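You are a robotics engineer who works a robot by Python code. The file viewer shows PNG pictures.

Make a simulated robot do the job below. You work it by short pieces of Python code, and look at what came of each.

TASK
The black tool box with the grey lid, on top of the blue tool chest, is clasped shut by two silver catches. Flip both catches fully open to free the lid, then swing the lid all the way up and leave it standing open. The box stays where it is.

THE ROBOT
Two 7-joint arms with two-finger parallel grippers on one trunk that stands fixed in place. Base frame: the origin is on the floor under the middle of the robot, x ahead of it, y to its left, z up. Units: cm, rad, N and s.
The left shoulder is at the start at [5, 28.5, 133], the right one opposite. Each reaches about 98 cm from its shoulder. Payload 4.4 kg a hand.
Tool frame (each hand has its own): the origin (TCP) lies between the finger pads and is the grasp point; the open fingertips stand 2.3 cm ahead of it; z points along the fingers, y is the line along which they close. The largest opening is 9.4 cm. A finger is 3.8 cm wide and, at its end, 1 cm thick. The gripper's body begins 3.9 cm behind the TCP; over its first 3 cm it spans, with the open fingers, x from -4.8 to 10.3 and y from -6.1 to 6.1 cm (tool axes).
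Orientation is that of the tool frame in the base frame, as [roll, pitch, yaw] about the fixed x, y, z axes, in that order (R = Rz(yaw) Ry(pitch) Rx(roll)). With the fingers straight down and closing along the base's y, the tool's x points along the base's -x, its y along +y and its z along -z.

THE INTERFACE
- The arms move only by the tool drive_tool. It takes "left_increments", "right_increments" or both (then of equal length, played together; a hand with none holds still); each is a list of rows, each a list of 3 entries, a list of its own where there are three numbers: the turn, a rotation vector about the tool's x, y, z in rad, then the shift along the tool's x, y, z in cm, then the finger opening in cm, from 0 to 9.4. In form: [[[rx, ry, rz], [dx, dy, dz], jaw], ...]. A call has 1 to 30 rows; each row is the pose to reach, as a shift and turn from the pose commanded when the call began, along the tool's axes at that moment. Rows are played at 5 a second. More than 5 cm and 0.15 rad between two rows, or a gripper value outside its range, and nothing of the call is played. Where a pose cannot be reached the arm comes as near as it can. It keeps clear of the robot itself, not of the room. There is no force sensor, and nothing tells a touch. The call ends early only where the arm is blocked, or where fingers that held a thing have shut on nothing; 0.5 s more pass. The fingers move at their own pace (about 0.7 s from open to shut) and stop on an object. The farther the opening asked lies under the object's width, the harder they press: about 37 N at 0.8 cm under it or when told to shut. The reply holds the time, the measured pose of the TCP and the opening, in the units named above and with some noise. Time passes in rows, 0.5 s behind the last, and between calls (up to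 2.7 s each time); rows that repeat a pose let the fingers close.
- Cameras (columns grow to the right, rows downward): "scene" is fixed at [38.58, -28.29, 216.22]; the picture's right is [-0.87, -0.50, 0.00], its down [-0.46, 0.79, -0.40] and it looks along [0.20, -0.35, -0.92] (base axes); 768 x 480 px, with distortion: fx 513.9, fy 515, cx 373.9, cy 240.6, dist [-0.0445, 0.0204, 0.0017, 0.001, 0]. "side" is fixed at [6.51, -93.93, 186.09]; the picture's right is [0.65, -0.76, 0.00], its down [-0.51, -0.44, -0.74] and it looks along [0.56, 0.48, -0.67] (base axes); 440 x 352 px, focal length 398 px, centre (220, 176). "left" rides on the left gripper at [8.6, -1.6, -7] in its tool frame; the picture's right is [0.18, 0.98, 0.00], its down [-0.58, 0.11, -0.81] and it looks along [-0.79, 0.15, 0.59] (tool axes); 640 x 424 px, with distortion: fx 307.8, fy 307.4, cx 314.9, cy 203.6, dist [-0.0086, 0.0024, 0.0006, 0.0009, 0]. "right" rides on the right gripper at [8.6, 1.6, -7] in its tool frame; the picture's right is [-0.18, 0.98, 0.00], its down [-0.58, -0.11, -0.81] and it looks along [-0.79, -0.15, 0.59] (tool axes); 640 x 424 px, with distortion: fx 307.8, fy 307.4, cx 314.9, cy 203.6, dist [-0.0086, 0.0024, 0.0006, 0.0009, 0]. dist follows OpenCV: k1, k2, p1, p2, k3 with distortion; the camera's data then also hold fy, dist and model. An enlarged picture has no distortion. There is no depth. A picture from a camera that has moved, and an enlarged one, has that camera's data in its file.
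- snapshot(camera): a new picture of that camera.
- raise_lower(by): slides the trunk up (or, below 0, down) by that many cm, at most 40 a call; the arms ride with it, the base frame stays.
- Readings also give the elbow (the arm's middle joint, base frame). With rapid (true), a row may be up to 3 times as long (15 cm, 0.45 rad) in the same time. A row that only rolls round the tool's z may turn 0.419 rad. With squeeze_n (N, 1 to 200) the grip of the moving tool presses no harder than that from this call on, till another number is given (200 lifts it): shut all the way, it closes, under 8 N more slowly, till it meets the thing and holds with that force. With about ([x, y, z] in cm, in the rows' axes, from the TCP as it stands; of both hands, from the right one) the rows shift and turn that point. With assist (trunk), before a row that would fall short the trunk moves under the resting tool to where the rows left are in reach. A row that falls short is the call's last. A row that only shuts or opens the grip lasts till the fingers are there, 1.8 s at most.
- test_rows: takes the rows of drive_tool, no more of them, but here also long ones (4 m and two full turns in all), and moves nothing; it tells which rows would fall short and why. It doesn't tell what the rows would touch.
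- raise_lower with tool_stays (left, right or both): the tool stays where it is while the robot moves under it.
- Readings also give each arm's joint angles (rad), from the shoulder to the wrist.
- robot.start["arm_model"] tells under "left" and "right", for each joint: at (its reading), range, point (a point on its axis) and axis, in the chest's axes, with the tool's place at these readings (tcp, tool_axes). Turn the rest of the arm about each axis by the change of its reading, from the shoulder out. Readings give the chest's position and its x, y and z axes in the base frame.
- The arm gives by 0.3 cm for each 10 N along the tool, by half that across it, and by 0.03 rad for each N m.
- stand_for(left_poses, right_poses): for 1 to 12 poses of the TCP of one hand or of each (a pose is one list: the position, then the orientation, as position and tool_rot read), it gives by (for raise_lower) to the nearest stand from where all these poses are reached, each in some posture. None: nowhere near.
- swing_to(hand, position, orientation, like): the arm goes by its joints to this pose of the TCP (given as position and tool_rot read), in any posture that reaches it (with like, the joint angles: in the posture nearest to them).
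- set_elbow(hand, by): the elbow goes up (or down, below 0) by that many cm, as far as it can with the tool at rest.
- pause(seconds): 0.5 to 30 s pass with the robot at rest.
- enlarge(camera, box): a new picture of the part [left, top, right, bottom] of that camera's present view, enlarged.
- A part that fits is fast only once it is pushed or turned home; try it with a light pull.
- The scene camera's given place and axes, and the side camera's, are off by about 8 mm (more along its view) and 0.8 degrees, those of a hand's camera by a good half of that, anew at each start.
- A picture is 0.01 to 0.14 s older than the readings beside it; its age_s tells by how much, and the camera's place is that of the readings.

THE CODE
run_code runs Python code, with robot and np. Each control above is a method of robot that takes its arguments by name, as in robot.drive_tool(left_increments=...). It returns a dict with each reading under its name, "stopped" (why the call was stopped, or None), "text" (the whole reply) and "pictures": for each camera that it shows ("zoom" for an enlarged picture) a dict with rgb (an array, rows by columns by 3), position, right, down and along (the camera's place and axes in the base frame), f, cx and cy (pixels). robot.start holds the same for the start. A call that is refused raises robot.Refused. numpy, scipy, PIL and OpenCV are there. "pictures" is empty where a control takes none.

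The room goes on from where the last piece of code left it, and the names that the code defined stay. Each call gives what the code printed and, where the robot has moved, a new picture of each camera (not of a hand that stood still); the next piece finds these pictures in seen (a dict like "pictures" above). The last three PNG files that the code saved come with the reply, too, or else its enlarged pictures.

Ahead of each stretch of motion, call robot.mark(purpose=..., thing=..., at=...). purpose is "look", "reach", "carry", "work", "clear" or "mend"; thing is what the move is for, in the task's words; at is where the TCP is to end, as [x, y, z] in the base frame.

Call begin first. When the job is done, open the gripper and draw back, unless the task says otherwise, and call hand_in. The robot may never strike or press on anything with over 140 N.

Request:
begin()

```text
The code runs in /workdir/runs/start0.
t: 0.0
left_position: [50.31, -8.5, 149.35]
left_tool_rot: [3.141, 0.0, -3.141]
left_grip_width: 9.43
left_joint angles: [1.929, 0.01, -1.201, 1.328, -1.283, 2.0, -1.693]
left_elbow: [44.15, 26.99, 148.3]
right_position: [41.19, -45.68, 144.67]
right_tool_rot: [-3.141, 0.001, 3.14]
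right_grip_width: 9.39
right_joint angles: [-0.044, 2.025, 0.496, 1.967, -0.97, 1.761, -2.559]
right_elbow: [7.53, -65.83, 152.07]
trunk travel left (down, up): [-40.9, 15.4]
chest position: [-0.01, -0.0, 132.91]
chest axes: [[1.0, 0.0, 0.0], [0.0, 1.0, 0.0], [0.0, 0.0, 1.0]]
at 0 s; pictures: scene, right, left, side
```

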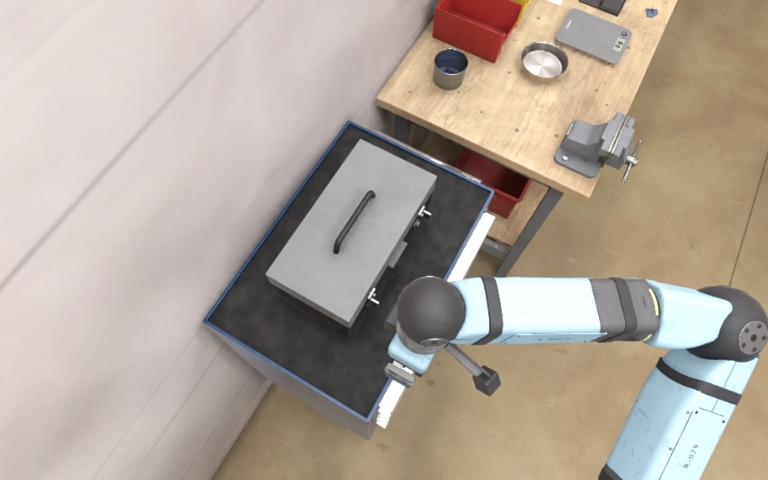

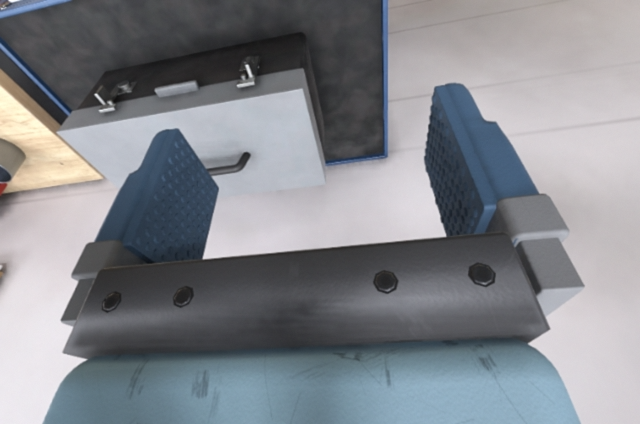

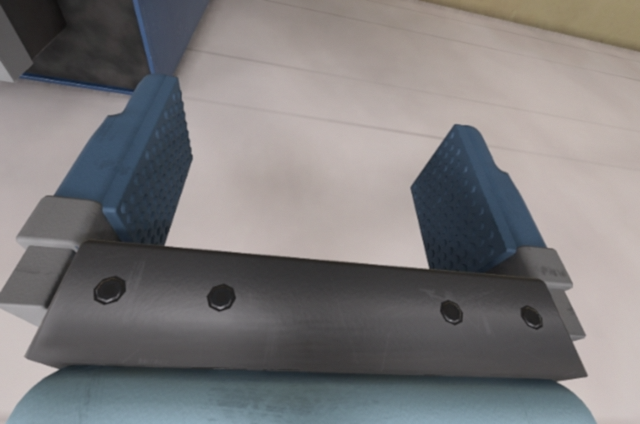

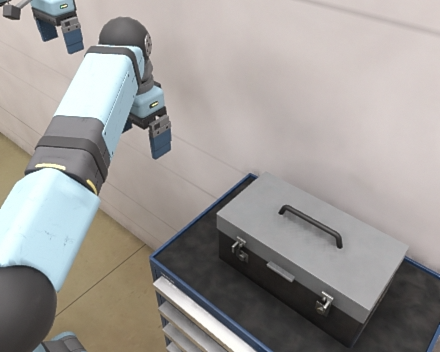

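```python
import json
print(robot.start.keys())
print(robot.start["arm_model"])
for k,v in robot.start["pictures"].items():
    print(k,{a:b for a,b in v.items() if a!='rgb'})
z1=robot.enlarge(camera="side",box=[205,210,285,274])
z2=robot.enlarge(camera="side",box=[285,270,365,334])
z3=robot.enlarge(camera="right",box=[200,30,320,110])
```

```text
dict_keys(['stopped', 'text', 't', 'left_position', 'left_tool_rot', 'left_grip_width', 'left_joint angles', 'left_elbow', 'right_position', 'right_tool_rot', 'right_grip_width', 'right_joint angles', 'right_elbow', 'trunk travel left (down, up)', 'chest position', 'chest axes', 'pictures', 'arm_model'])
{'left': {'at': [1.92911, 0.00977, -1.20114, 1.32802, -1.28299, 1.99962, -1.69245], 'range': [[-1.15192, 2.96706], [-0.40143, 2.56563], [-2.56563, 2.56563], [0.03491, 2.51327], [-2.86234, 2.86234], [-2.00713, 2.00713], [-3.00197, 3.00197]], 'point': [[5.0, 20.94, 0.0], [5.0, 28.5, 0.0], [16.8, 28.62, 4.42], [44.09, 27.05, 15.41], [47.38, 15.96, 21.25], [50.39, -8.59, 32.57], [50.39, -8.59, 27.07]], 'axis': [[0.0, -1.0, 0.0], [-0.3507, 0.0, 0.9365], [-0.9364, -0.0098, -0.3507], [0.3304, -0.3613, -0.872], [-0.1105, 0.9027, -0.4159], [0.9926, 0.1216, 0.0001], [-0.0001, 0.0001, 1.0]], 'slides': [False, False, False, False, False, False, False], 'tcp': [50.39, -8.59, 16.37], 'tool_axes': [[-1.0, -0.0002, -0.0001], [-0.0002, 1.0, -0.0001], [0.0001, -0.0001, -1.0]]}, 'right': {'at': [-0.04294, 2.02528, 0.49602, 1.96681, -0.97005, 1.76174, -2.55918], 'range': [[-1.15192, 2.96706], [-0.40143, 2.56563], [-2.56563, 2.56563], [0.03491, 2.51327], [-2.86234, 2.86234], [-2.00713, 2.00713], [-3.00197, 3.00197]], 'point': [[5.0, -20.94, 0.0], [5.0, -28.5, 0.0], [5.24, -39.82, 5.53], [7.59, -65.82, 19.2], [18.81, -60.41, 22.74], [41.13, -45.74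, 27.91], [41.13, -45.74, 22.41]], 'axis': [[0.0, -1.0, 0.0], [-0.9991, 0.0, 0.0429], [0.0188, -0.8985, 0.4386], [-0.4415, 0.3861, 0.8099], [0.8204, 0.5393, 0.1901], [-0.5493, 0.8356, 0.0], [0.0002, 0.0001, -1.0]], 'slides': [False, False, False, False, False, False, False], 'tcp': [41.13, -45.74, 11.71], 'tool_axes': [[-1.0, 0.0008, -0.0002], [0.0008, 1.0, 0.0001], [0.0002, 0.0001, -1.0]]}}
scene {'position': array([ 38.58, -28.29, 216.22]), 'right': array([-0.8676, -0.4973,  0.    ]), 'down': array([-0.4552,  0.7941, -0.4027]), 'along': array([ 0.2003, -0.3494, -0.9153]), 'f': 513.9, 'cx': 373.9, 'cy': 240.6, 'fy': 515.0, 'dist': array([-0.0445,  0.0204,  0.0017,  0.001 ,  0.    ]), 'model': 'radial', 'age_s': 0.02}
right {'position': array([ 32.55, -44.09, 151.66]), 'right': array([0.185 , 0.9828, 0.0016]), 'down': array([ 0.5807, -0.1106,  0.8065]), 'along': array([ 0.7928, -0.1483, -0.5912]), 'f': 307.8, 'cx': 314.9, 'cy': 203.6, 'fy': 307.4, 'dist': array([-0.0086,  0.0024,  0.0006,  0.0009,  0.    ]), 'model': 'radial', 'age_s': 0.029}
left {'position': array([ 41.78, -10.32, 156.36]), 'right': array([-1.862e-01,  9.825e-01, -1.000e-04]), 'down': array([0.5817, 0.1103, 0.806 ]), 'along': array([ 0.7919,  0.15  , -0.592 ]), 'f': 307.8, 'cx': 314.9, 'cy': 203.6, 'fy': 307.4, 'dist': array([-0.0086,  0.0024,  0.0006,  0.0009,  0.    ]), 'model': 'radial', 'age_s': 0.039}
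side {'position': array([  6.51, -93.93, 186.09]), 'right': array([ 0.6493, -0.7606,  0.    ]), 'down': array([-0.5106, -0.4358, -0.7412]), 'along': array([ 0.5637,  0.4812, -0.6713]), 'f': 397.8, 'cx': 220.0, 'cy': 176.0, 'age_s': 0.028}
at 0 s; pictures: 002_zoom.png, 003_zoom.png, 004_zoom.png
```

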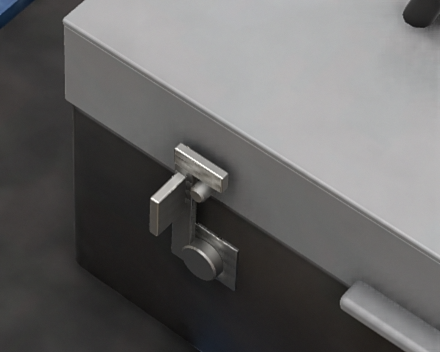

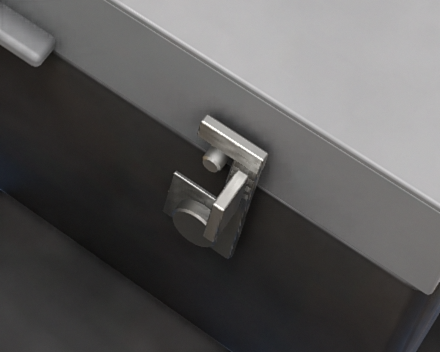

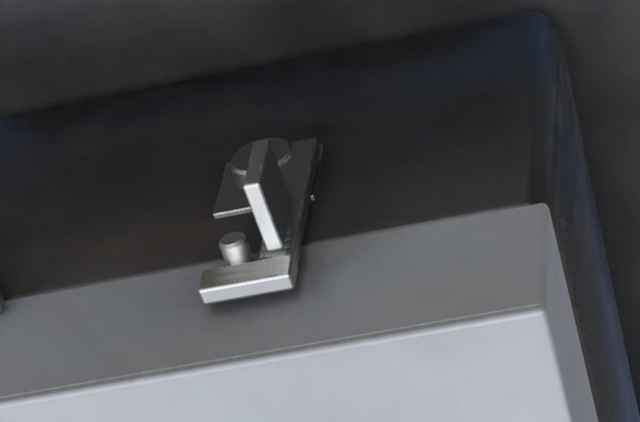

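```python
z4=robot.enlarge(camera="right",box=[60,60,170,133])
z5=robot.enlarge(camera="scene",box=[320,250,430,319])
z6=robot.enlarge(camera="scene",box=[365,180,475,249])
for z in (z1,z2,z3,z4,z5,z6):
    v=z['pictures']['zoom'];print(v['rgb'].shape,{a:b for a,b in v.items() if a!='rgb'})
```

```text
(352, 440, 3) {'position': array([  6.51, -93.93, 186.09]), 'right': array([ 0.6493, -0.7606,  0.    ]), 'down': array([-0.5106, -0.4358, -0.7412]), 'along': array([ 0.5637,  0.4812, -0.6713]), 'f': 2187.7, 'cx': 82.5, 'cy': -187.0, 'age_s': 0.028}
(352, 440, 3) {'position': array([  6.51, -93.93, 186.09]), 'right': array([ 0.6493, -0.7606,  0.    ]), 'down': array([-0.5106, -0.4358, -0.7412]), 'along': array([ 0.5637,  0.4812, -0.6713]), 'f': 2187.7, 'cx': -357.5, 'cy': -517.0, 'age_s': 0.028}
(422, 640, 3) {'position': array([ 32.55, -44.09, 151.66]), 'right': array([0.185 , 0.9828, 0.0016]), 'down': array([ 0.5807, -0.1106,  0.8065]), 'along': array([ 0.7928, -0.1483, -0.5912]), 'f': 1605.5, 'cx': 608.1, 'cy': 911.7, 'age_s': 0.029}
(422, 640, 3) {'position': array([ 32.55, -44.09, 151.66]), 'right': array([0.185 , 0.9828, 0.0016]), 'down': array([ 0.5807, -0.1106,  0.8065]), 'along': array([ 0.7928, -0.1483, -0.5912]), 'f': 1754.8, 'cx': 1467.8, 'cy': 827.3, 'age_s': 0.029}
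(480, 768, 3) {'position': array([ 38.58, -28.29, 216.22]), 'right': array([-0.8676, -0.4973,  0.    ]), 'down': array([-0.4552,  0.7941, -0.4027]), 'along': array([ 0.2003, -0.3494, -0.9153]), 'f': 3576.6, 'cx': 376.3, 'cy': -65.1, 'age_s': 0.02}
(480, 768, 3) {'position': array([ 38.58, -28.29, 216.22]), 'right': array([-0.8676, -0.4973,  0.    ]), 'down': array([-0.4552,  0.7941, -0.4027]), 'along': array([ 0.2003, -0.3494, -0.9153]), 'f': 3572.2, 'cx': 62.9, 'cy': 421.3, 'age_s': 0.02}
at 0 s; pictures: 005_zoom.png, 006_zoom.png, 007_zoom.png
```

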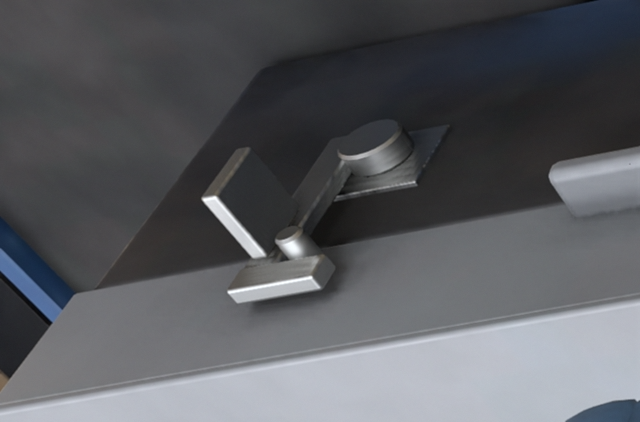

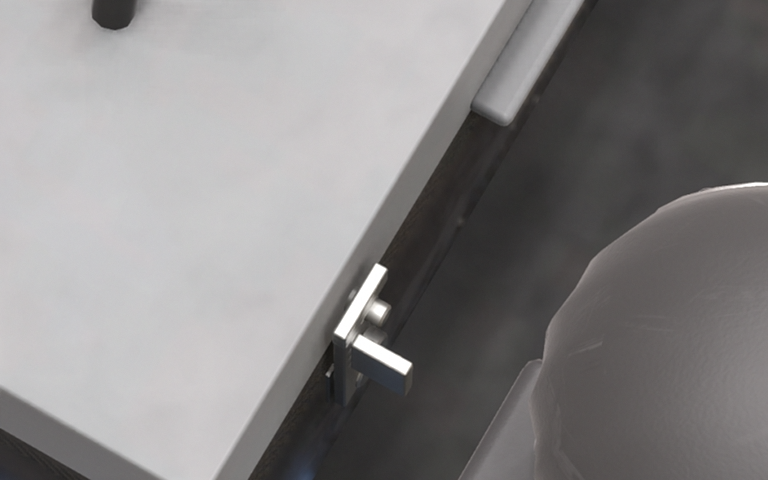

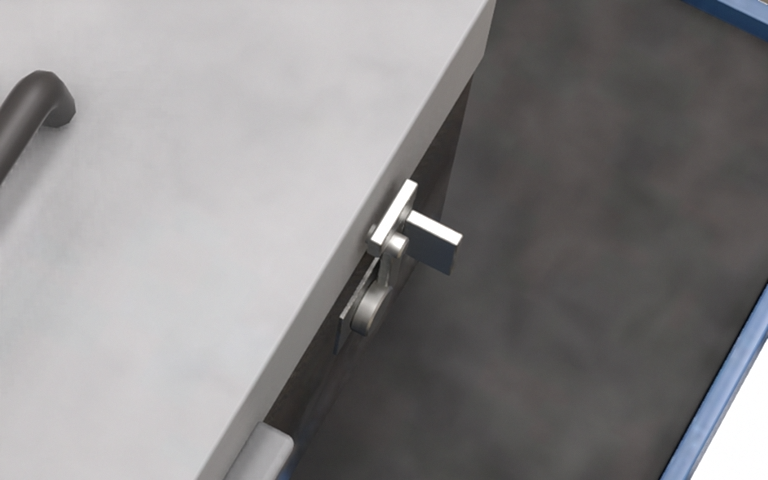

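```python
import cv2
from PIL import Image, ImageDraw
from scipy.spatial.transform import Rotation as Rot
np.set_printoptions(precision=3,suppress=True)
def ray(c,u,v):
    f=c['f'];fy=c.get('fy',f)
    x,y=(u-c['cx'])/f,(v-c['cy'])/fy
    if 'dist' in c and c['dist'] is not None:
        K=np.array([[f,0,c['cx']],[0,fy,c['cy']],[0,0,1.]])
        x,y=cv2.undistortPoints(np.array([[[u,v]]],float),K,np.array(c['dist'],float))[0,0]
    d=np.array(c['along'])+x*np.array(c['right'])+y*np.array(c['down'])
    return np.array(c['position'],float),d/np.linalg.norm(d)
def proj(c,P):
    d=np.array(P,float)-c['position']
    q=np.array([d@c['right'],d@c['down'],d@c['along']])
    f=c['f'];fy=c.get('fy',f)
    if 'dist' in c:
        K=np.array([[f,0,c['cx']],[0,fy,c['cy']],[0,0,1.]])
        return cv2.projectPoints(q[None],np.zeros(3),np.zeros(3),K,np.array(c['dist'],float))[0][0,0]
    return np.array([c['cx']+f*q[0]/q[2],c['cy']+fy*q[1]/q[2]])
def tri(obs):
    A=np.zeros((3,3));b=np.zeros(3);rs=[ray(*o) for o in obs]
    for p,d in rs:
        M=np.eye(3)-np.outer(d,d);A+=M;b+=M@p
    P=np.linalg.solve(A,b)
    return P,[float(round(np.linalg.norm(np.cross(P-p,d)),2)) for p,d in rs]
Z=lambda z:z['pictures']['zoom']
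S0=robot.start['pictures']
sc,si,ri=S0['scene'],S0['side'],S0['right']
print('NL',tri([(sc,350,321),(si,217,215),(ri,304,88)]))
print('NR',tri([(sc,437,177),(si,368,311),(ri,57,131)]))
print('FL',tri([(sc,266,274),(si,265,172),(ri,326,184)]))
print('FR',tri([(sc,360,139),(si,409,246)]))
print('pinA',tri([(Z(z1),199,195),(Z(z3),232,240),(Z(z5),385,313)]))
print('pinB',tri([(Z(z2),212,162),(Z(z4),288,234),(Z(z6),403,246)]))
print('tabA top tip',tri([(Z(z1),155,201),(Z(z3),251,184),(Z(z5),409,370)]))
print('tabB top tip',tri([(Z(z2),219,207),(Z(z4),210,196),(Z(z6),459,241)]))
print('discA',tri([(Z(z1),199,263),(Z(z3),260,155)]))
print('discB',tri([(Z(z2),191,227),(Z(z4),369,137),(Z(z6),379,312)]))
c1=robot.enlarge(camera="scene",box=[190,110,510,310+40])
c2=robot.enlarge(camera="side",box=[200,160,440,352])
c3=robot.enlarge(camera="right",box=[30,0,400,245])
```

```text
NL (array([ 56.752, -50.001, 112.816]), [0.4, 0.17, 0.41])
NR (array([ 56.469, -89.64 , 113.363]), [0.76, 0.34, 0.58])
FL (array([ 77.295, -49.923, 113.368]), [0.52, 0.32, 0.61])
FR (array([ 77.822, -89.774, 112.57 ]), [0.37, 0.37])
pinA (array([ 55.499, -58.745, 109.112]), [0.12, 0.55, 0.62])
pinB (array([ 55.376, -81.07 , 109.412]), [0.27, 0.53, 0.73])
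tabA top tip (array([ 53.936, -57.529, 109.217]), [0.12, 0.6, 0.67])
tabB top tip (array([ 53.857, -82.207, 109.448]), [0.3, 0.57, 0.78])
discA (array([ 55.656, -59.09 , 104.371]), [0.19, 0.19])
discB (array([ 55.739, -81.028, 104.046]), [0.27, 0.61, 0.77])
at 0 s; pictures: 008_zoom.png, 009_zoom.png, 010_zoom.png
```

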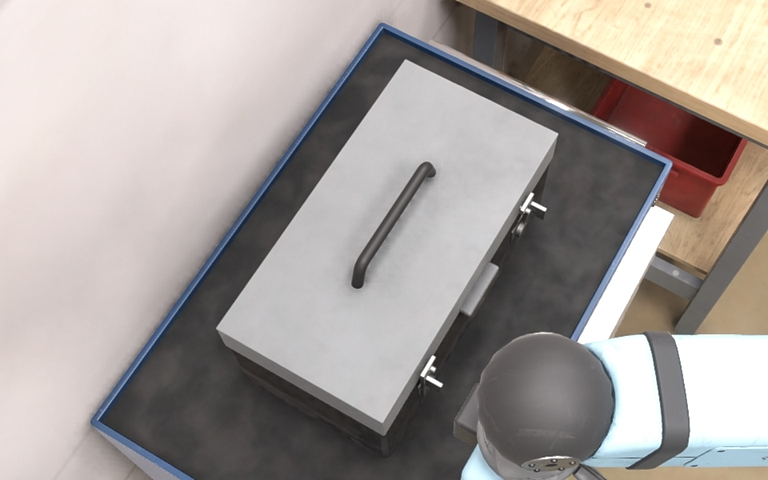

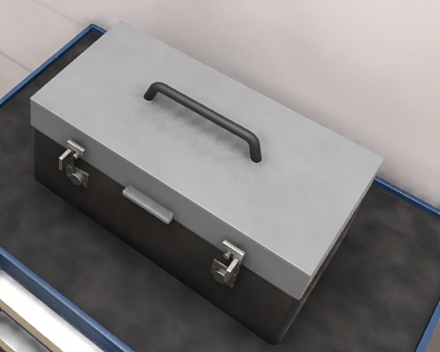

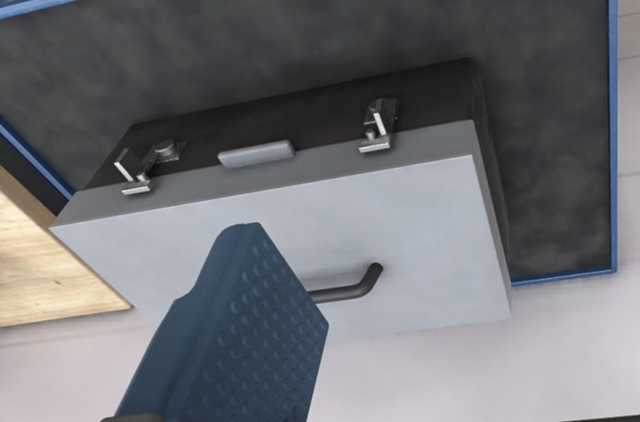

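```python
from scipy.optimize import least_squares
OBS={
'NL':[('sc',Z(c1),384,424),('si',Z(z1),65,20),('ri',Z(z3),543,307)],
'NR':[('sc',Z(c1),557,133),('si',Z(c2),312,277),('ri',Z(c3),51,227)],
'FL':[('sc',Z(c1),217,328),('si',Z(c2),122,22),('ri',Z(c3),511,317)],
'FR':[('sc',Z(c1),406,60),('si',Z(c2),383,158)],
'chestFL':[('sc',Z(c1),92,422),('si',Z(c2),93,25),('ri',Z(c3),616,272)],
'NLlow':[('sc',Z(c1),384,436),('si',Z(z1),66,99),('ri',Z(z3),547,204)],
'botNL':[('sc',Z(c1),386,456),('si',Z(z1),79,263),('ri',Z(z3),545,10)],
'botNR':[('si',Z(c2),277,345),('ri',Z(z4),262,68)],
'pinA':[('si',Z(z1),199,195),('ri',Z(z3),232,240),('sc',Z(z5),385,313)],
'pinB':[('si',Z(z2),212,162),('ri',Z(z4),288,234),('sc',Z(z6),403,246)],
'tabA_tt':[('si',Z(z1),155,201),('ri',Z(z3),251,184),('sc',Z(z5),409,370)],
'tabB_tt':[('si',Z(z2),219,207),('ri',Z(z4),210,196),('sc',Z(z6),459,241)],
'tabA_bt':[('si',Z(z1),155,234),('ri',Z(z3),261,141),('sc',Z(z5),408,391)],
'tabB_bt':[('si',Z(z2),209,239),('ri',Z(z4),242,149),('sc',Z(z6),451,270)],
'tabA_tr':[('si',Z(z1),181,175),('ri',Z(z3),275,248),('sc',Z(z5),356,340)],
'tabB_tr':[('si',Z(z2),243,174),('ri',Z(z4),260,256),('sc',Z(z6),410,215)],
'discA':[('si',Z(z1),199,263),('ri',Z(z3),260,155)],
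'discB':[('si',Z(z2),191,227),('ri',Z(z4),369,137),('sc',Z(z6),379,312)],
'hookA_in':[('si',Z(z1),223,179),('ri',Z(z3),199,291),('sc',Z(z5),387,269)],
'hookA_out':[('si',Z(z1),175,149),('ri',Z(z3),290,276),('sc',Z(z5),345,339)],
'hookB_in':[('si',Z(z2),201,121),('ri',Z(z4),312,276),('sc',Z(z6),381,246)],
'hookB_out':[('si',Z(z2),262,161),('ri',Z(z4),227,291),('sc',Z(z6),418,185)],
'lipL':[('si',Z(z1),341,299),('sc',Z(z5),509,122),('ri',Z(c3),291,146)],
'lipR':[('si',Z(z2),40,57),('sc',Z(z6),293,439),('ri',Z(z4),551,176)],
'hfootL':[('sc',Z(c1),357,283),('si',Z(c2),149,97),('ri',Z(c3),376,268)],
'hfootR':[('sc',Z(c1),430,172),('si',Z(c2),256,158)],
}
def adj(c,e):
    c=dict(c);R=Rot.from_rotvec(e[3:]).as_matrix()
    c['position']=np.array(c['position'])+e[:3]
    for k in('right','down','along'):c[k]=R@np.array(c[k])
    return c
names=list(OBS);cams=['sc','si','ri'];sig={'sc':(0.8,0.014),'si':(0.8,0.014),'ri':(0.3,0.006)}
P0=np.array([tri([o[1:] for o in OBS[n]])[0] for n in names])
def res(x):
    E=x[:18].reshape(3,6);P=x[18:].reshape(-1,3);r=[]
    for i,n in enumerate(names):
        for k,c,u,v in OBS[n]:
            r+=list((proj(adj(c,E[cams.index(k)]),P[i])-[u,v])/2.0)
    for i,k in enumerate(cams):
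        r+=list(E[i,:3]/sig[k][0])+list(E[i,3:]/sig[k][1])
    return np.array(r)
s=least_squares(res,np.r_[np.zeros(18),P0.ravel()],loss='soft_l1')
E=s.x[:18].reshape(3,6);print(E)
PT=dict(zip(names,s.x[18:].reshape(-1,3)))
for n in names:print(n,PT[n],[np.round(proj(adj(c,E[cams.index(k)]),PT[n])-[u,v],1).tolist() for k,c,u,v in OBS[n]])
def onplane(c,u,v,ax,val):
    p,d=ray(c,u,v);return p+d*(val-p[ax])/d[ax]
zc=PT['chestFL'][2]
for uv in[(383,24),(671,163)]:print(onplane(adj(Z(c1),E[0]),*uv,2,zc))
print(onplane(adj(sc,E[0]),368,421,2,zc))
print('wall/floor',onplane(adj(sc,E[0]),212,478,2,0),onplane(adj(sc,E[0]),272,385,2,0))
```

```text
[[ 0.239 -0.314  0.146 -0.008  0.002  0.001]
 [-0.035  0.065 -0.114  0.001 -0.005  0.001]
 [-0.027  0.032 -0.004 -0.    -0.     0.   ]]
NL [ 56.399 -50.242 113.993] [[-0.7, -0.5], [-1.7, 1.9], [-0.0, 1.0]]
NR [ 56.762 -90.119 113.692] [[-0.2, 0.5], [0.2, -0.0], [-0.2, 0.1]]
FL [ 77.181 -50.351 113.879] [[-0.1, -0.2], [-0.3, -0.0], [-0.1, -0.1]]
FR [ 77.019 -89.823 114.28 ] [[-0.0, -0.1], [-0.1, 0.1]]
chestFL [ 89.478 -36.604  97.257] [[-0.3, -0.3], [-0.5, -0.8], [-0.6, -0.8]]
NLlow [ 56.551 -50.28  108.703] [[0.1, -0.5], [0.5, -0.6], [0.1, -0.5]]
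botNL [ 56.971 -50.714  96.121] [[1.0, 1.4], [0.3, 0.1], [0.1, 0.3]]
botNR [ 56.998 -89.853  96.148] [[-1.9, 2.5], [0.0, 0.5]]
pinA [ 55.285 -59.007 109.983] [[0.1, 0.8], [-0.6, 1.2], [-0.1, 1.6]]
pinB [ 55.295 -81.236 110.066] [[-0.2, 1.4], [-0.1, 1.9], [0.1, 1.3]]
tabA_tt [ 53.724 -57.803 110.131] [[0.1, 0.0], [0.5, -0.1], [0.4, -0.4]]
tabB_tt [ 53.793 -82.367 110.106] [[-0.5, 0.3], [0.0, 0.2], [-0.1, -0.3]]
tabA_bt [ 53.752 -57.837 107.824] [[-0.2, -0.2], [0.5, -0.5], [0.1, -0.9]]
tabB_bt [ 53.799 -82.416 107.869] [[0.4, -0.7], [0.8, -0.5], [1.3, -0.6]]
tabA_tr [ 55.602 -57.803 110.167] [[1.1, -0.5], [0.6, -0.2], [0.7, 0.1]]
tabB_tr [ 55.658 -82.382 110.142] [[0.4, -0.6], [-0.3, -0.6], [-0.4, -0.0]]
discA [ 55.627 -58.987 104.802] [[0.1, -0.1], [-0.0, -0.1]]
discB [ 55.641 -81.175 104.815] [[0.9, -0.4], [0.1, -0.0], [0.4, 0.7]]
hookA_in [ 55.727 -59.905 111.452] [[0.1, -0.0], [0.4, -0.0], [0.3, -0.2]]
hookA_out [ 55.732 -57.286 111.456] [[0.7, -1.2], [-0.5, -0.8], [-0.4, 0.3]]
hookB_in [ 55.741 -80.231 111.473] [[-0.1, -0.4], [-0.0, -0.5], [-0.1, -0.4]]
hookB_out [ 55.739 -82.854 111.469] [[-0.0, -0.4], [-0.0, -0.6], [-0.1, -0.5]]
lipL [ 55.147 -66.68  109.59 ] [[-0.5, -0.3], [-1.0, -0.4], [-4.0, -2.8]]
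lipR [ 55.266 -73.446 109.536] [[-1.3, 1.3], [-1.3, 0.3], [-0.8, 0.8]]
hfootL [ 66.848 -62.194 114.222] [[0.5, -0.3], [0.1, -0.1], [0.6, -0.1]]
hfootR [ 66.845 -77.956 114.299] [[0.0, 0.1], [0.1, -0.0]]
[  89.344 -103.681   97.257]
[  44.335 -103.553   97.257]
[ 44.239 -36.77   97.257]
wall/floor [90.181  4.878  0.   ] [ 89.867 -35.808   0.   ]
at 0 s; pictures: none, as the robot has not moved
```

```python
def RT(r):
    return np.array(r['right_position'],float),Rot.from_euler('xyz',r['right_tool_rot']).as_matrix()
p0,R0=RT(robot.start)
ct=dict(ri);ct['position']=R0.T@(ri['position']-p0)
for k in('right','down','along'):ct[k]=R0.T@ri[k]
print(ct['position'])
for n,uv in dict(railL=(100,269),railR=(508,233)).items():print(n,onplane(ct,*uv,2,-3.9))
for uv in[(436,87),(432,97),(425,165),(450,232),(484,207),(478,232)]:print('R inner',uv,onplane(ct,*uv,1,4.7))
for uv in[(178,130),(190,146),(218,187),(203,258),(135,215)]:print('L inner',uv,onplane(ct,*uv,1,-4.7))
g1=robot.enlarge(camera="side",box=[70,10,260,162])
g2=robot.enlarge(camera="right",box=[390,70,640,300])
g3=robot.enlarge(camera="side",box=[110,80,210,160])
```

```text
[ 8.636  1.572 -7.   ]
railL [ 2.841 -4.756 -3.9  ]
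railR [ 2.825  4.349 -3.9  ]
R inner (436, 87) [1.511 4.7   2.939]
R inner (432, 97) [0.875 4.7   3.245]
R inner (425, 165) [-2.579  4.7    2.897]
R inner (450, 232) [-1.913  4.7   -1.117]
R inner (484, 207) [ 1.469  4.7   -2.362]
R inner (478, 232) [ 0.539  4.7   -2.566]
L inner (178, 130) [ 2.232 -4.7    1.826]
L inner (190, 146) [ 1.382 -4.7    1.875]
L inner (218, 187) [-1.148 -4.7    1.855]
L inner (203, 258) [-1.276 -4.7   -1.617]
L inner (135, 215) [ 2.549 -4.7   -2.144]
at 0 s; pictures: 011_zoom.png, 012_zoom.png, 013_zoom.png
```

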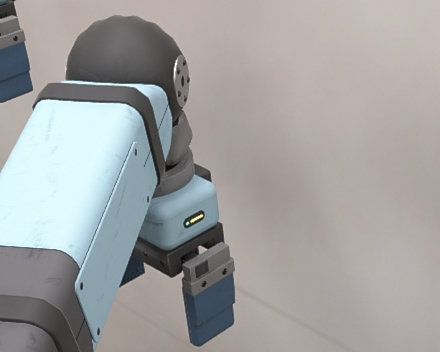

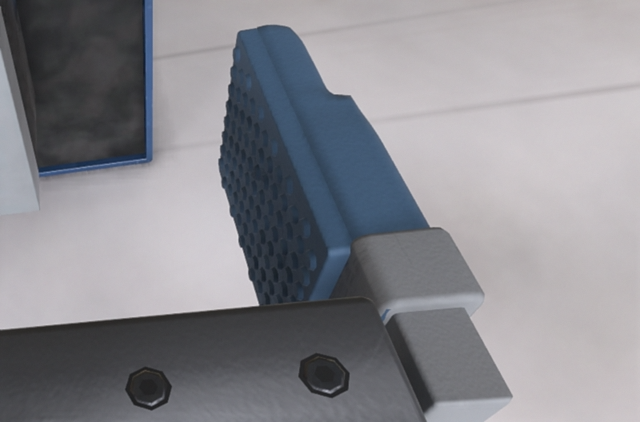

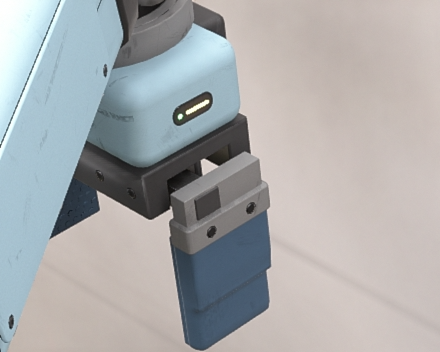

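```python
g4=robot.enlarge(camera="right",box=[40,110,300,370])
g5=robot.enlarge(camera="right",box=[340,200,600,372])
g6=robot.enlarge(camera="right",box=[40,210,300,382])
for z in (g2,g4,g5,g6):print(Z(z)['rgb'].shape,Z(z)['f'],Z(z)['cx'],Z(z)['cy'])
```

```text
(422, 640, 3) 561.3 19.4 245.7
(422, 640, 3) 495.6 547.7 152.4
(422, 640, 3) 751.8 -60.1 9.0
(422, 640, 3) 749.3 675.7 -15.5
at 0 s; pictures: 014_zoom.png, 015_zoom.png, 016_zoom.png
```

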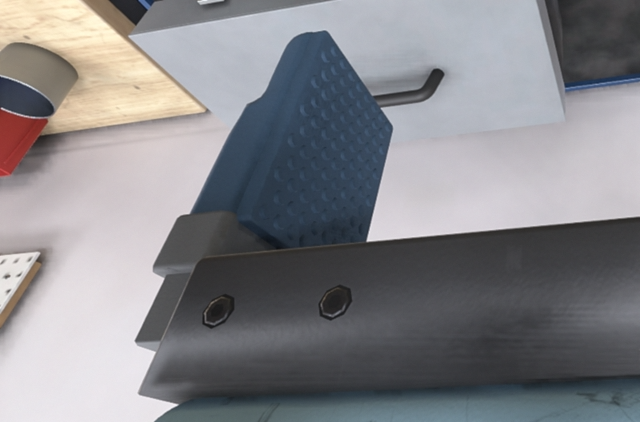

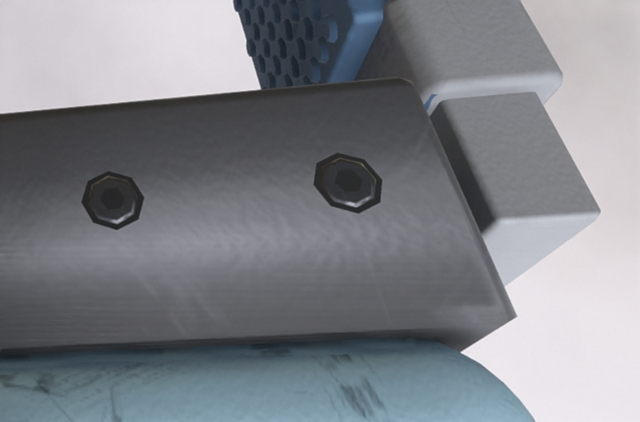

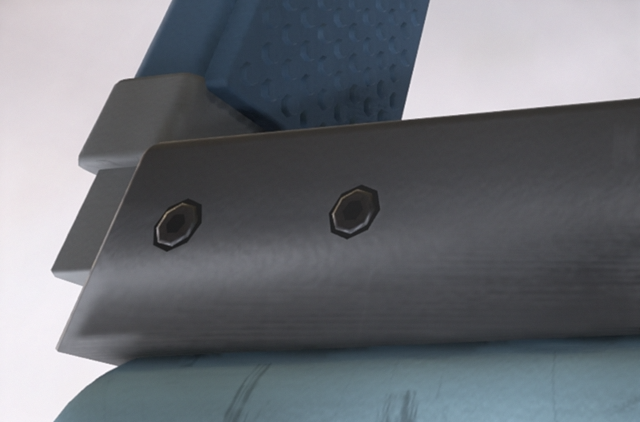

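```python
def totool(c,p,R):
    c=dict(c);c['position']=R.T@(c['position']-p)
    for k in('right','down','along'):c[k]=R.T@c[k]
    return c
def TZ(z):
    c=totool(Z(z),p0,R0);c['position']=np.array([8.6,1.6,-7.]);return c
pairs=[((g6,354,211),(g5,113,199),[2.9,2,-5],[9,9,9]),
((g6,177,224),(g5,348,182),[2.9,3.8,-5],[9,9,9]),
((g6,57,350),(g5,517,317),[2.9,4.6,-6],[9,9,9]),
((g6,78,163),(g5,563,78),[2,6.1,-3.5],[9,9,9]),
((g6,51,271),(g5,601,211),[2,6.1,-5],[9,.2,9]),
((g4,393,128),(g2,219,170),[-1.85,4.7,2.25],[.08,.04,.08]),
((g4,327,31),(g2,238,33),[1.85,4.7,2.25],[.08,.04,.08]),
((g6,148,144),(g5,411,78),[2.9,4.6,-3.9],[9,9,.1])]
def res2(x):
    e=x[:6];P=x[6:].reshape(-1,3);r=[]
    for (L,Rr,pr,sg),p in zip(pairs,P):
        r+=list((proj(adj(TZ(L[0]),e),p*[1,-1,1])-L[1:])/1.5)
        r+=list((proj(adj(TZ(Rr[0]),e),p)-Rr[1:])/1.5)
        r+=list((p-pr)/np.array(sg))
    return np.r_[r,e[:3]/0.4,e[3:]/0.008]
s2=least_squares(res2,np.r_[np.zeros(6),np.array([p[2] for p in pairs],float).ravel()])
EH=s2.x[:6];print(EH);print(s2.x[6:].reshape(-1,3));print(np.round(s2.fun,1))
def hand_adj(c,R):
    return adj(c,np.r_[R@EH[:3],R@EH[3:]])
prior={'sc':np.zeros(6),'si':np.zeros(6),'ri':np.r_[R0@EH[:3],R0@EH[3:]]}
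sig={'sc':(0.7,0.012),'si':(0.7,0.012),'ri':(0.08,0.004)}
def res(x):
    E=x[:18].reshape(3,6);P=x[18:].reshape(-1,3);r=[]
    for i,n in enumerate(names):
        for k,c,u,v in OBS[n]:
            r+=list((proj(adj(c,E[cams.index(k)]),P[i])-[u,v])/1.5)
    for i,k in enumerate(cams):
        d=E[i]-prior[k];r+=list(d[:3]/sig[k][0])+list(d[3:]/sig[k][1])
    return np.array(r)
s=least_squares(res,s.x,loss='soft_l1')
E=s.x[:18].reshape(3,6);print(E)
PT=dict(zip(names,s.x[18:].reshape(-1,3)))
for n in names:print(n,PT[n])
```

```text
[-0.098  0.187 -0.034 -0.003 -0.    -0.001]
[[ 2.718  2.108 -4.75 ]
 [ 2.706  3.847 -4.748]
 [ 2.623  4.625 -5.737]
 [ 2.023  6.083 -3.694]
 [ 1.908  5.896 -4.826]
 [-1.836  4.715  2.241]
 [ 1.84   4.703  2.245]
 [ 2.627  4.616 -3.876]]
[-0.  -0.1  0.   0.1 -0.   0.   0.   0.   0.1 -0.  -0.1 -0.   0.   0.
 -0.  -0.2  0.   0.1 -0.   0.   0.  -0.  -0.2  0.   0.1  0.  -0.  -0.
  0.1 -0.1  0.1  0.1 -0.  -1.   0.   0.1 -0.2 -0.2  0.2  0.2  0.4 -0.1
 -0.1 -0.1 -0.1  0.  -0.1  0.1 -0.1  0.   0.5 -0.1 -0.3 -0.   0.   0.2
 -0.2  0.5 -0.1 -0.4 -0.  -0.2]
[[ 0.3   -0.288  0.236 -0.005  0.002  0.003]
 [ 0.047  0.107 -0.17   0.004 -0.005  0.002]
 [ 0.094  0.189  0.033  0.003 -0.     0.001]]
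NL [ 56.536 -49.947 113.993]
NR [ 56.958 -89.862 113.554]
FL [ 77.338 -50.034 113.877]
FR [ 77.235 -89.548 114.158]
chestFL [ 89.635 -36.221  97.28 ]
NLlow [ 56.696 -49.97  108.692]
botNL [ 57.124 -50.368  96.084]
botNR [ 57.207 -89.572  95.955]
pinA [ 55.437 -58.707 109.948]
pinB [ 55.48  -80.96  109.957]
tabA_tt [ 53.875 -57.506 110.099]
tabB_tt [ 53.976 -82.094 109.99 ]
tabA_bt [ 53.905 -57.534 107.788]
tabB_bt [ 53.982 -82.138 107.751]
tabA_tr [ 55.755 -57.505 110.133]
tabB_tr [ 55.844 -82.108 110.026]
discA [ 55.784 -58.674 104.756]
discB [ 55.828 -80.887 104.694]
hookA_in [ 55.882 -59.611 111.415]
hookA_out [ 55.882 -56.989 111.431]
hookB_in [ 55.923 -79.956 111.366]
hookB_out [ 55.924 -82.583 111.353]
lipL [ 55.307 -66.391 109.53 ]
lipR [ 55.44  -73.161 109.446]
hfootL [ 67.013 -61.897 114.181]
hfootR [ 67.033 -77.675 114.211]
at 0 s; pictures: none, as the robot has not moved
```

```python
AM=robot.start['arm_model']['right']
def fk(q,chest=np.array([0,0,132.91])):
    R=np.eye(3);t=np.zeros(3);pts=[]
    for i in range(7):
        a=np.array(AM['axis'][i]);a=a/np.linalg.norm(a);p=np.array(AM['point'][i])
        pts.append(R@p+t+chest)
        Ri=Rot.from_rotvec(a*(q[i]-AM['at'][i])).as_matrix()
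        t=R@(p-Ri@p)+t;R=R@Ri
    return R@np.array(AM['tcp'])+t+chest,R@np.array(AM['tool_axes']).T,np.array(pts)
LO,HI=np.array(AM['range']).T
def ik(p,R,q0,chest=np.array([0,0,132.91])):
    def f(q):
        pp,RR,_=fk(q,chest)
        return np.r_[pp-p,30*Rot.from_matrix(RR@R.T).as_rotvec(),0.3*(q-q0)]
    s=least_squares(f,np.clip(q0,LO+1e-3,HI-1e-3),bounds=(LO,HI))
    return s.x,np.linalg.norm(s.fun[:6])
Rx=lambda a:Rot.from_rotvec([a,0,0]).as_matrix()
Ry=lambda a:Rot.from_rotvec([0,a,0]).as_matrix()
Rz=lambda a:Rot.from_rotvec([0,0,a]).as_matrix()
D=np.deg2rad
RH=np.array([[0,0,1],[0,-1,0],[1,0,0.]]).T   # fingers along +x, camera up
CMD=[np.array([41.14,-45.73,144.63]),np.diag([-1,1,-1.])]
def rows_of(path):
    p,R=CMD
    return [[Rot.from_matrix(R.T@Ri).as_rotvec().tolist(),(R.T@(np.array(pi)-p)).tolist(),float(j)] for pi,Ri,j in path]
def steps(path):
    P=[(CMD[0],CMD[1],0)]+list(path)
    return max(np.linalg.norm(np.array(a[0])-b[0]) for a,b in zip(P,P[1:])),max(Rot.from_matrix(a[1].T@b[1]).magnitude() for a,b in zip(P,P[1:]))
def ease(n,ramp=0.2):
    t=(np.arange(n)+.5)/n;v=np.minimum(1,np.minimum(t,1-t)/ramp);s=np.cumsum(v);return s/s[-1]
LAST=robot.start
def go(path,**kw):
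    global LAST
    r=robot.drive_tool(right_increments=rows_of(path),**kw);LAST=r
    CMD[0],CMD[1]=np.array(path[-1][0],float),path[-1][1]
    p,R=RT(r)
    print('stopped',r['stopped'],'pos',p,'err',p-CMD[0],'rot err',Rot.from_matrix(R@CMD[1].T).as_rotvec(),'grip',r['right_grip_width'],'q',r['right_joint angles'],'elbow',r['right_elbow'],'chest',r['chest position'])
    return r
def sim(path,q,chest=np.array([0,0,132.91]),every=4):
    for i,(p,R,j) in enumerate(path):
        q,e=ik(np.array(p),R,np.array(q),chest)
        if i%every==0 or i==len(path)-1:print(i,np.array(p),q,round(e,2),'elbow',fk(q,chest)[2][3])
    return q
preA=np.array([48.5,-57.5,108.9])
path1=[]
for s_ in ease(30,0.18):
    a=CMD[0];c_=np.array([42,-56,114.]);p=(1-s_)**2*a+2*s_*(1-s_)*c_+s_**2*preA
    path1.append((p,Ry(D(90)*(1-s_))@RH@Rz(-np.pi*(1-s_)),9.4+(3.2-9.4)*s_))
print(steps(path1))
q1=sim(path1,robot.start['right_joint angles'])
print(robot.test_rows(right_increments=rows_of(path1))['text'])
pivA=np.array([52.8,-58.68,104.75]);pivB=np.array([52.8,-80.9,104.7])
def catch_pose(piv,sg,al,r=4.15,n=1.2,back=0):
    Q=Rx(-sg*al);return piv+Q@np.array([-back,sg*n,r]),Q@RH
test=[path1[i] for i in (5,10,15,20,25,29)]+[(*catch_pose(pivA,1,D(a)),1) for a in (0,35,70,105)]+[(*catch_pose(pivA,1,D(50),back=4),1)]+[(*catch_pose(pivB,-1,D(a)),1) for a in (0,35,70,105)]
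print(robot.test_rows(right_increments=rows_of(test))['text'])
sim(test[6:],q1,every=1)
```

```text
(np.float64(2.375968699136433), 0.1425896777414811)
0 [ 41.147 -45.807 144.4  ] [-0.04   2.02   0.492  1.972 -0.977  1.757 -2.548] 0.0 elbow [  7.53  -65.923 151.916]
4 [ 41.351 -47.583 139.098] [ 0.054  1.86   0.381  2.084 -1.18   1.665 -2.245] 0.0 elbow [  6.179 -68.545 145.683]
8 [ 41.952 -50.42  130.602] [ 0.064  1.349  0.451  2.231 -1.674  1.78  -1.773] 0.0 elbow [  7.34  -69.665 124.66 ]
12 [ 42.85  -52.794 123.452] [-0.094  0.979  0.593  2.3   -2.047  1.672 -1.497] 0.0 elbow [  4.538 -63.986 110.356]
16 [ 44.045 -54.705 117.649] [-0.136  0.641  0.642  2.293 -2.273  1.447 -1.281] 0.0 elbow [  2.121 -54.572 100.045]
20 [ 45.538 -56.154 113.193] [-0.092  0.33   0.702  2.222 -2.312  1.211 -1.12 ] 0.0 elbow [  2.931 -43.333  93.618]
24 [ 47.328 -57.141 110.084] [-0.004  0.102  0.786  2.111 -2.161  1.027 -0.996] 0.0 elbow [  6.261 -34.179  91.265]
28 [ 48.451 -57.489 108.939] [ 0.053  0.016  0.834  2.039 -2.018  0.963 -0.934] 0.0 elbow [  8.586 -30.635  91.068]
29 [ 48.5 -57.5 108.9] [ 0.056  0.012  0.836  2.036 -2.011  0.961 -0.931] 0.0 elbow [  8.687 -30.509  91.071]
right hand would fall short: row 30 (row 30: joint 3, 7 at its end (1 is at the shoulder); short by 0.2 cm and 2.094 rad; another posture of the arm reaches the last pose; with assist the robot looks for a place from which the rows are in reach)
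right hand would fall short: row 6, 7, 8, 12, 13, 14, 15 (row 6: joint 2, 5 at its end (1 is at the shoulder); short by 0.4 cm and 1.309 rad; another posture of the arm reaches the last pose; with assist the robot looks for a place from which the rows are in reach)
0 [ 52.8  -57.48 108.9 ] [ 0.133  0.028  0.786  1.956 -2.071  0.932 -0.933] 0.0 elbow [ 11.976 -31.103  91.525]
1 [ 52.8   -55.317 107.461] [ 0.01   0.097  0.658  1.972 -2.05   0.761 -1.47 ] 0.0 elbow [  6.993 -33.774  91.24 ]
2 [ 52.8   -54.37  105.042] [-0.116  0.222  0.523  1.947 -2.     0.548 -2.016] 0.01 elbow [  2.028 -38.733  92.233]
3 [ 52.8   -54.982 102.517] [-0.272  0.523  0.315  1.893 -2.022  0.19  -2.364] 0.01 elbow [ -2.84  -50.018  97.645]
4 [ 48.8   -54.73  106.498] [-0.237  0.28   0.543  2.04  -1.973  0.506 -1.587] 0.01 elbow [ -2.758 -41.089  93.547]
5 [ 52.8  -82.1  108.85] [ 0.109  0.606  0.78   1.343 -1.486  0.842 -1.189] 0.0 elbow [ 10.082 -53.566  99.533]
6 [ 52.8   -84.263 107.411] [ 0.126  0.638  0.771  1.244 -1.416  0.854 -0.664] 0.0 elbow [ 10.563 -54.64  100.446]
7 [ 52.8   -85.21  104.992] [ 0.128  0.651  0.75   1.166 -1.34   0.852 -0.147] 0.0 elbow [ 10.609 -55.033 100.775]
8 [ 52.8   -84.598 102.467] [ 0.102  0.647  0.715  1.139 -1.261  0.823  0.391] 0.0 elbow [  9.856 -54.851 100.503]
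at 0 s; pictures: scene, side
```

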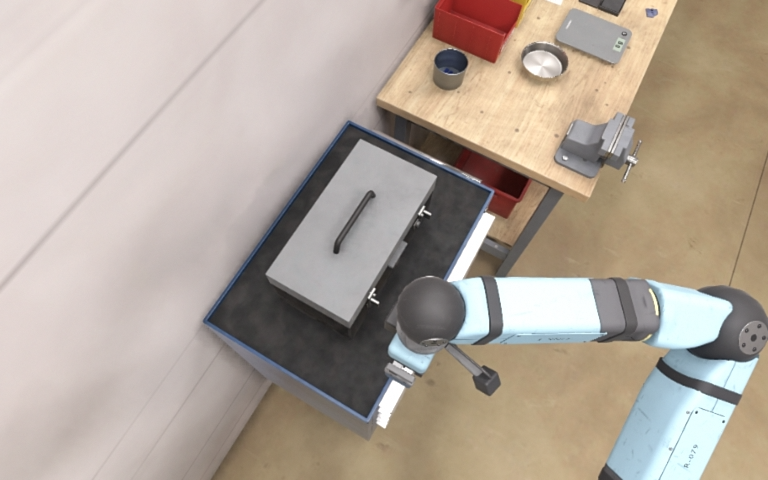

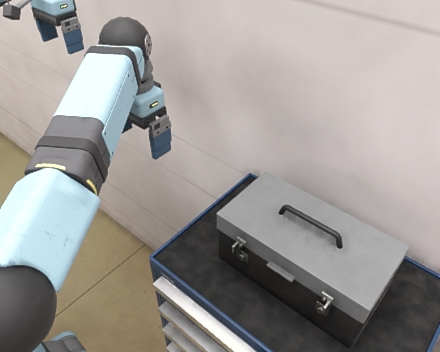

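```python
def rows_of(path):
    p,R=CMD;out=[];prev=np.zeros(3)
    for pi,Ri,j in path:
        v=Rot.from_matrix(R.T@Ri).as_rotvec();n=np.linalg.norm(v)
        if n>1e-6:
            w=v*(n-2*np.pi)/n
            if np.linalg.norm(w-prev)<np.linalg.norm(v-prev):v=w
        prev=v;out.append([v.tolist(),(R.T@(np.array(pi)-p)).tolist(),float(j)])
    return out
print(robot.test_rows(right_increments=rows_of(path1))['text'])
t=robot.test_rows(right_increments=rows_of(test));print(t)
```

```text
every row is in reach
{'stopped': None, 'text': 'every row is in reach', 'every row is in reach': '', 'pictures': {}}
at 0 s; pictures: scene, side
```

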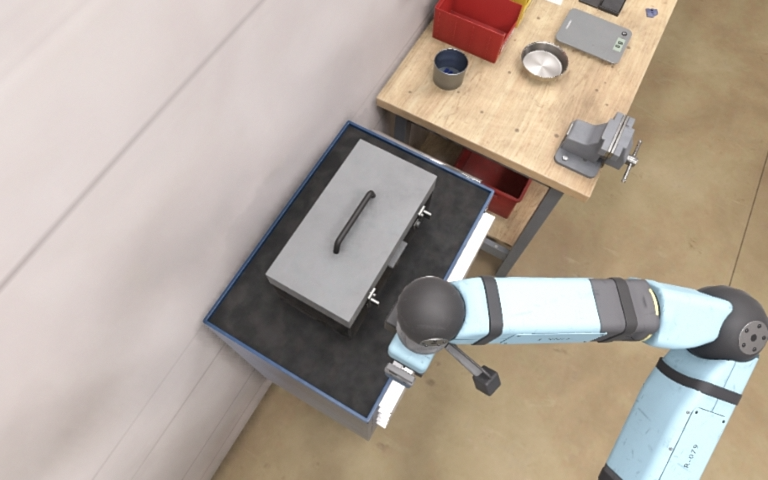

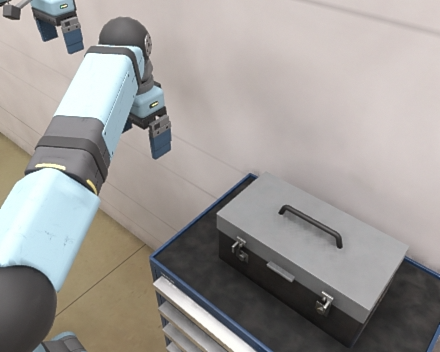

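```python
robot.mark(purpose="reach",thing="left silver catch",at=[52.7,-57.5,108.9])
r1=go(path1)
print(r1['pictures'].keys())
```

```text
stopped None pos [ 48.53 -57.45 109.  ] err [0.03 0.05 0.1 ] rot err [-0.002  0.003  0.003] grip 3.29 q [0.033, 0.035, 0.815, 2.033, -2.004, 0.935, -0.915] elbow [7.77, -31.35, 91.16] chest [-0.0, 0.01, 132.96]
dict_keys([])
at 6 s; pictures: scene, right, side
```

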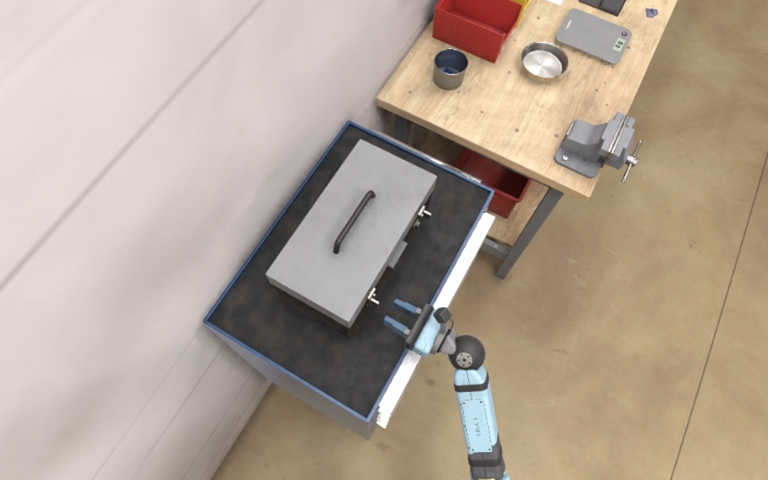

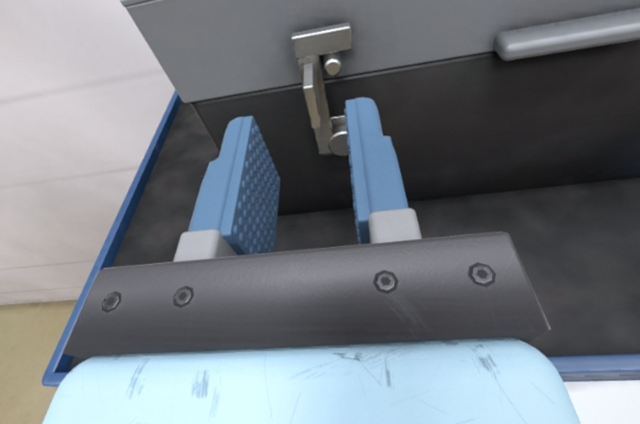

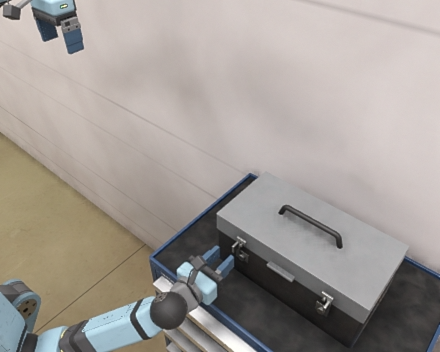

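```python
def overlay(c,pts,fn):
    im=Image.fromarray(np.array(c['rgb']).astype('uint8'));d=ImageDraw.Draw(im)
    for n,P in pts.items():
        u,v=proj(c,P)
        if 0<=u<im.width and 0<=v<im.height:
            d.ellipse([u-2,v-2,u+2,v+2],fill=(255,0,0));print(n,round(u,1),round(v,1))
    im.save(fn)
p1,R1=RT(r1)
h1=robot.enlarge(camera="right",box=[210,10,450,169])
overlay(hand_adj(Z(h1),R1),PT,'o1.png')
h2=robot.enlarge(camera="side",box=[190,215,270,279])
tips={f'f{a}{b}':p1+R1@np.array([a*1.85,b*1.62,2.25]) for a in(1,-1) for b in (1,-1)}
overlay(adj(Z(h2),E[1]),{**PT,**tips},'o2.png')
h3=robot.enlarge(camera="scene",box=[340,270,450,339])
overlay(adj(Z(h3),E[0]),{**PT,**tips},'o3.png')
```

```text
pinA 326.8 128.3
tabA_tt 256.4 182.7
tabA_bt 283.3 293.2
tabA_tr 257.6 120.9
discA 356.0 338.2
hookA_in 368.7 17.3
hookA_out 211.5 47.4
NLlow 149.0 70.9
botNL 161.7 235.7
pinA 281.5 168.3
tabA_tt 237.6 173.5
tabA_bt 237.3 206.3
tabA_tr 264.7 147.0
discA 281.6 235.4
hookA_in 305.7 151.5
hookA_out 258.2 120.3
lipL 423.0 271.3
f11 220.3 226.0
f1-1 161.6 186.0
f-11 218.8 278.7
f-1-1 161.7 238.9
NL 64.5 363.0
NLlow 67.4 404.9
pinA 245.4 175.8
tabA_tt 269.9 230.8
tabA_bt 268.6 251.2
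tabA_tr 217.2 201.2
discA 234.6 220.9
hookA_in 247.8 129.9
hookA_out 205.1 200.4
f11 382.6 229.9
f1-1 331.2 319.1
f-11 378.2 264.3
f-1-1 328.3 351.3
at 6 s; pictures: o1.png, o2.png, o3.png
```

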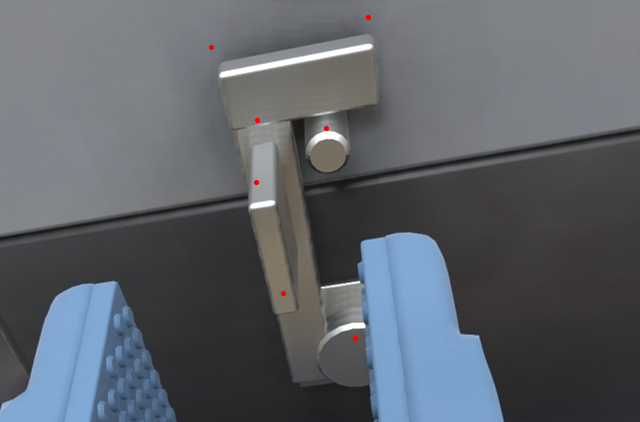

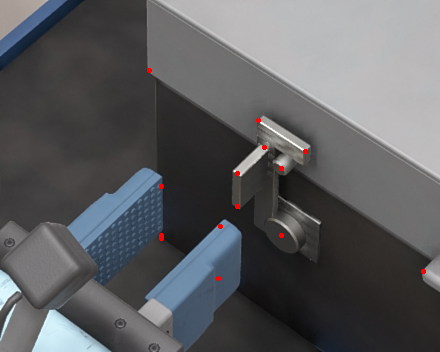

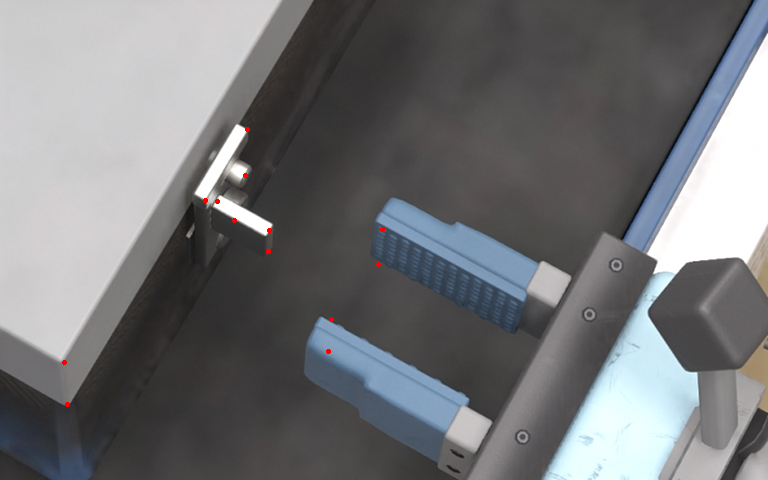

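```python
def HC(z,R):
    c=dict(Z(z)) if 'pictures' in z else dict(z);c['Rt']=R;return c
for n in OBS:
    OBS[n]=[(k,(dict(c,Rt=R0) if k=='ri' and 'Rt' not in c else c),u,v) for k,c,u,v in OBS[n]]
hc=HC(h1,R1);hf=HC(seen['right'],R1)
for n,uv in dict(pinA=(327,155),tabA_tt=(262,206),tabA_bt=(286,312),tabA_tr=(263,144),discA=(354,356),hookA_in=(373,45),hookA_out=(220,74)).items():OBS[n].append(('ri',hc,*uv))
OBS['NLlow'].append(('ri',hf,183,102))
OBS['discA'].append(('si',Z(h2),281,235))
KN=[('si',Z(h2),tips['f11'],222,221),('si',Z(h2),tips['f1-1'],162,177),('si',Z(h2),tips['f-1-1'],162,230),
('sc',Z(h3),tips['f11'],377,224),('sc',Z(h3),tips['f-11'],372,257),('sc',Z(h3),tips['f1-1'],322,317)]
def cadj(k,c,E):
    e=E[cams.index(k)]
    if k=='ri':e=np.r_[c['Rt']@e[:3],c['Rt']@e[3:]]
    return adj(c,e)
prior['ri']=EH.copy()
def ba():
    global E,PT,names
    names=list(OBS)
    def res(x):
        E=x[:18].reshape(3,6);P=x[18:].reshape(-1,3);r=[]
        for i,n in enumerate(names):
            for k,c,u,v in OBS[n]:
                sg=max(1.5,0.06*c['f']/np.linalg.norm(P[i]-c['position']))
                r+=list((proj(cadj(k,c,E),P[i])-[u,v])/sg)
        for k,c,Pk,u,v in KN:r+=list((proj(cadj(k,c,E),Pk)-[u,v])/3)
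        for i,k in enumerate(cams):
            d=E[i]-prior[k];r+=list(d[:3]/sig[k][0])+list(d[3:]/sig[k][1])
        return np.array(r)
    x0=np.r_[E[:2].ravel(),EH,np.array([PT[n] if n in PT else tri([o[1:] for o in OBS[n]])[0] for n in names]).ravel()]
    s=least_squares(res,x0,loss='soft_l1')
    E=s.x[:18].reshape(3,6);PT=dict(zip(names,s.x[18:].reshape(-1,3)));print(E,np.abs(s.fun).max())
    for n in names:print(n,PT[n])
ba()
```

```text
[[ 0.373 -0.343  0.409 -0.004  0.005  0.003]
 [ 0.07  -0.067 -0.158  0.005 -0.002  0.002]
 [-0.062  0.209 -0.047 -0.003  0.005 -0.001]] 2.669109345133355
NL [ 56.413 -49.952 113.77 ]
NR [ 56.789 -89.947 113.355]
FL [ 77.248 -50.038 113.57 ]
FR [ 77.105 -89.629 113.892]
chestFL [ 89.558 -36.166  96.844]
NLlow [ 56.536 -49.976 108.45 ]
botNL [ 56.908 -50.364  95.807]
botNR [ 56.953 -89.644  95.726]
pinA [ 55.272 -58.713 109.69 ]
pinB [ 55.298 -81.026 109.761]
tabA_tt [ 53.708 -57.535 109.872]
tabB_tt [ 53.794 -82.169 109.788]
tabA_bt [ 53.72  -57.552 107.587]
tabB_bt [ 53.787 -82.212 107.543]
tabA_tr [ 55.588 -57.532 109.899]
tabB_tr [ 55.663 -82.182 109.813]
discA [ 55.589 -58.671 104.531]
discB [ 55.623 -80.951 104.477]
hookA_in [ 55.727 -59.644 111.164]
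hookA_out [ 55.732 -57.032 111.163]
hookB_in [ 55.751 -80.03  111.154]
hookB_out [ 55.75  -82.66  111.143]
lipL [ 55.147 -66.436 109.289]
lipR [ 55.266 -73.219 109.238]
hfootL [ 66.887 -61.932 113.924]
hfootR [ 66.891 -77.744 113.968]
at 6 s; pictures: none, as the robot has not moved
```

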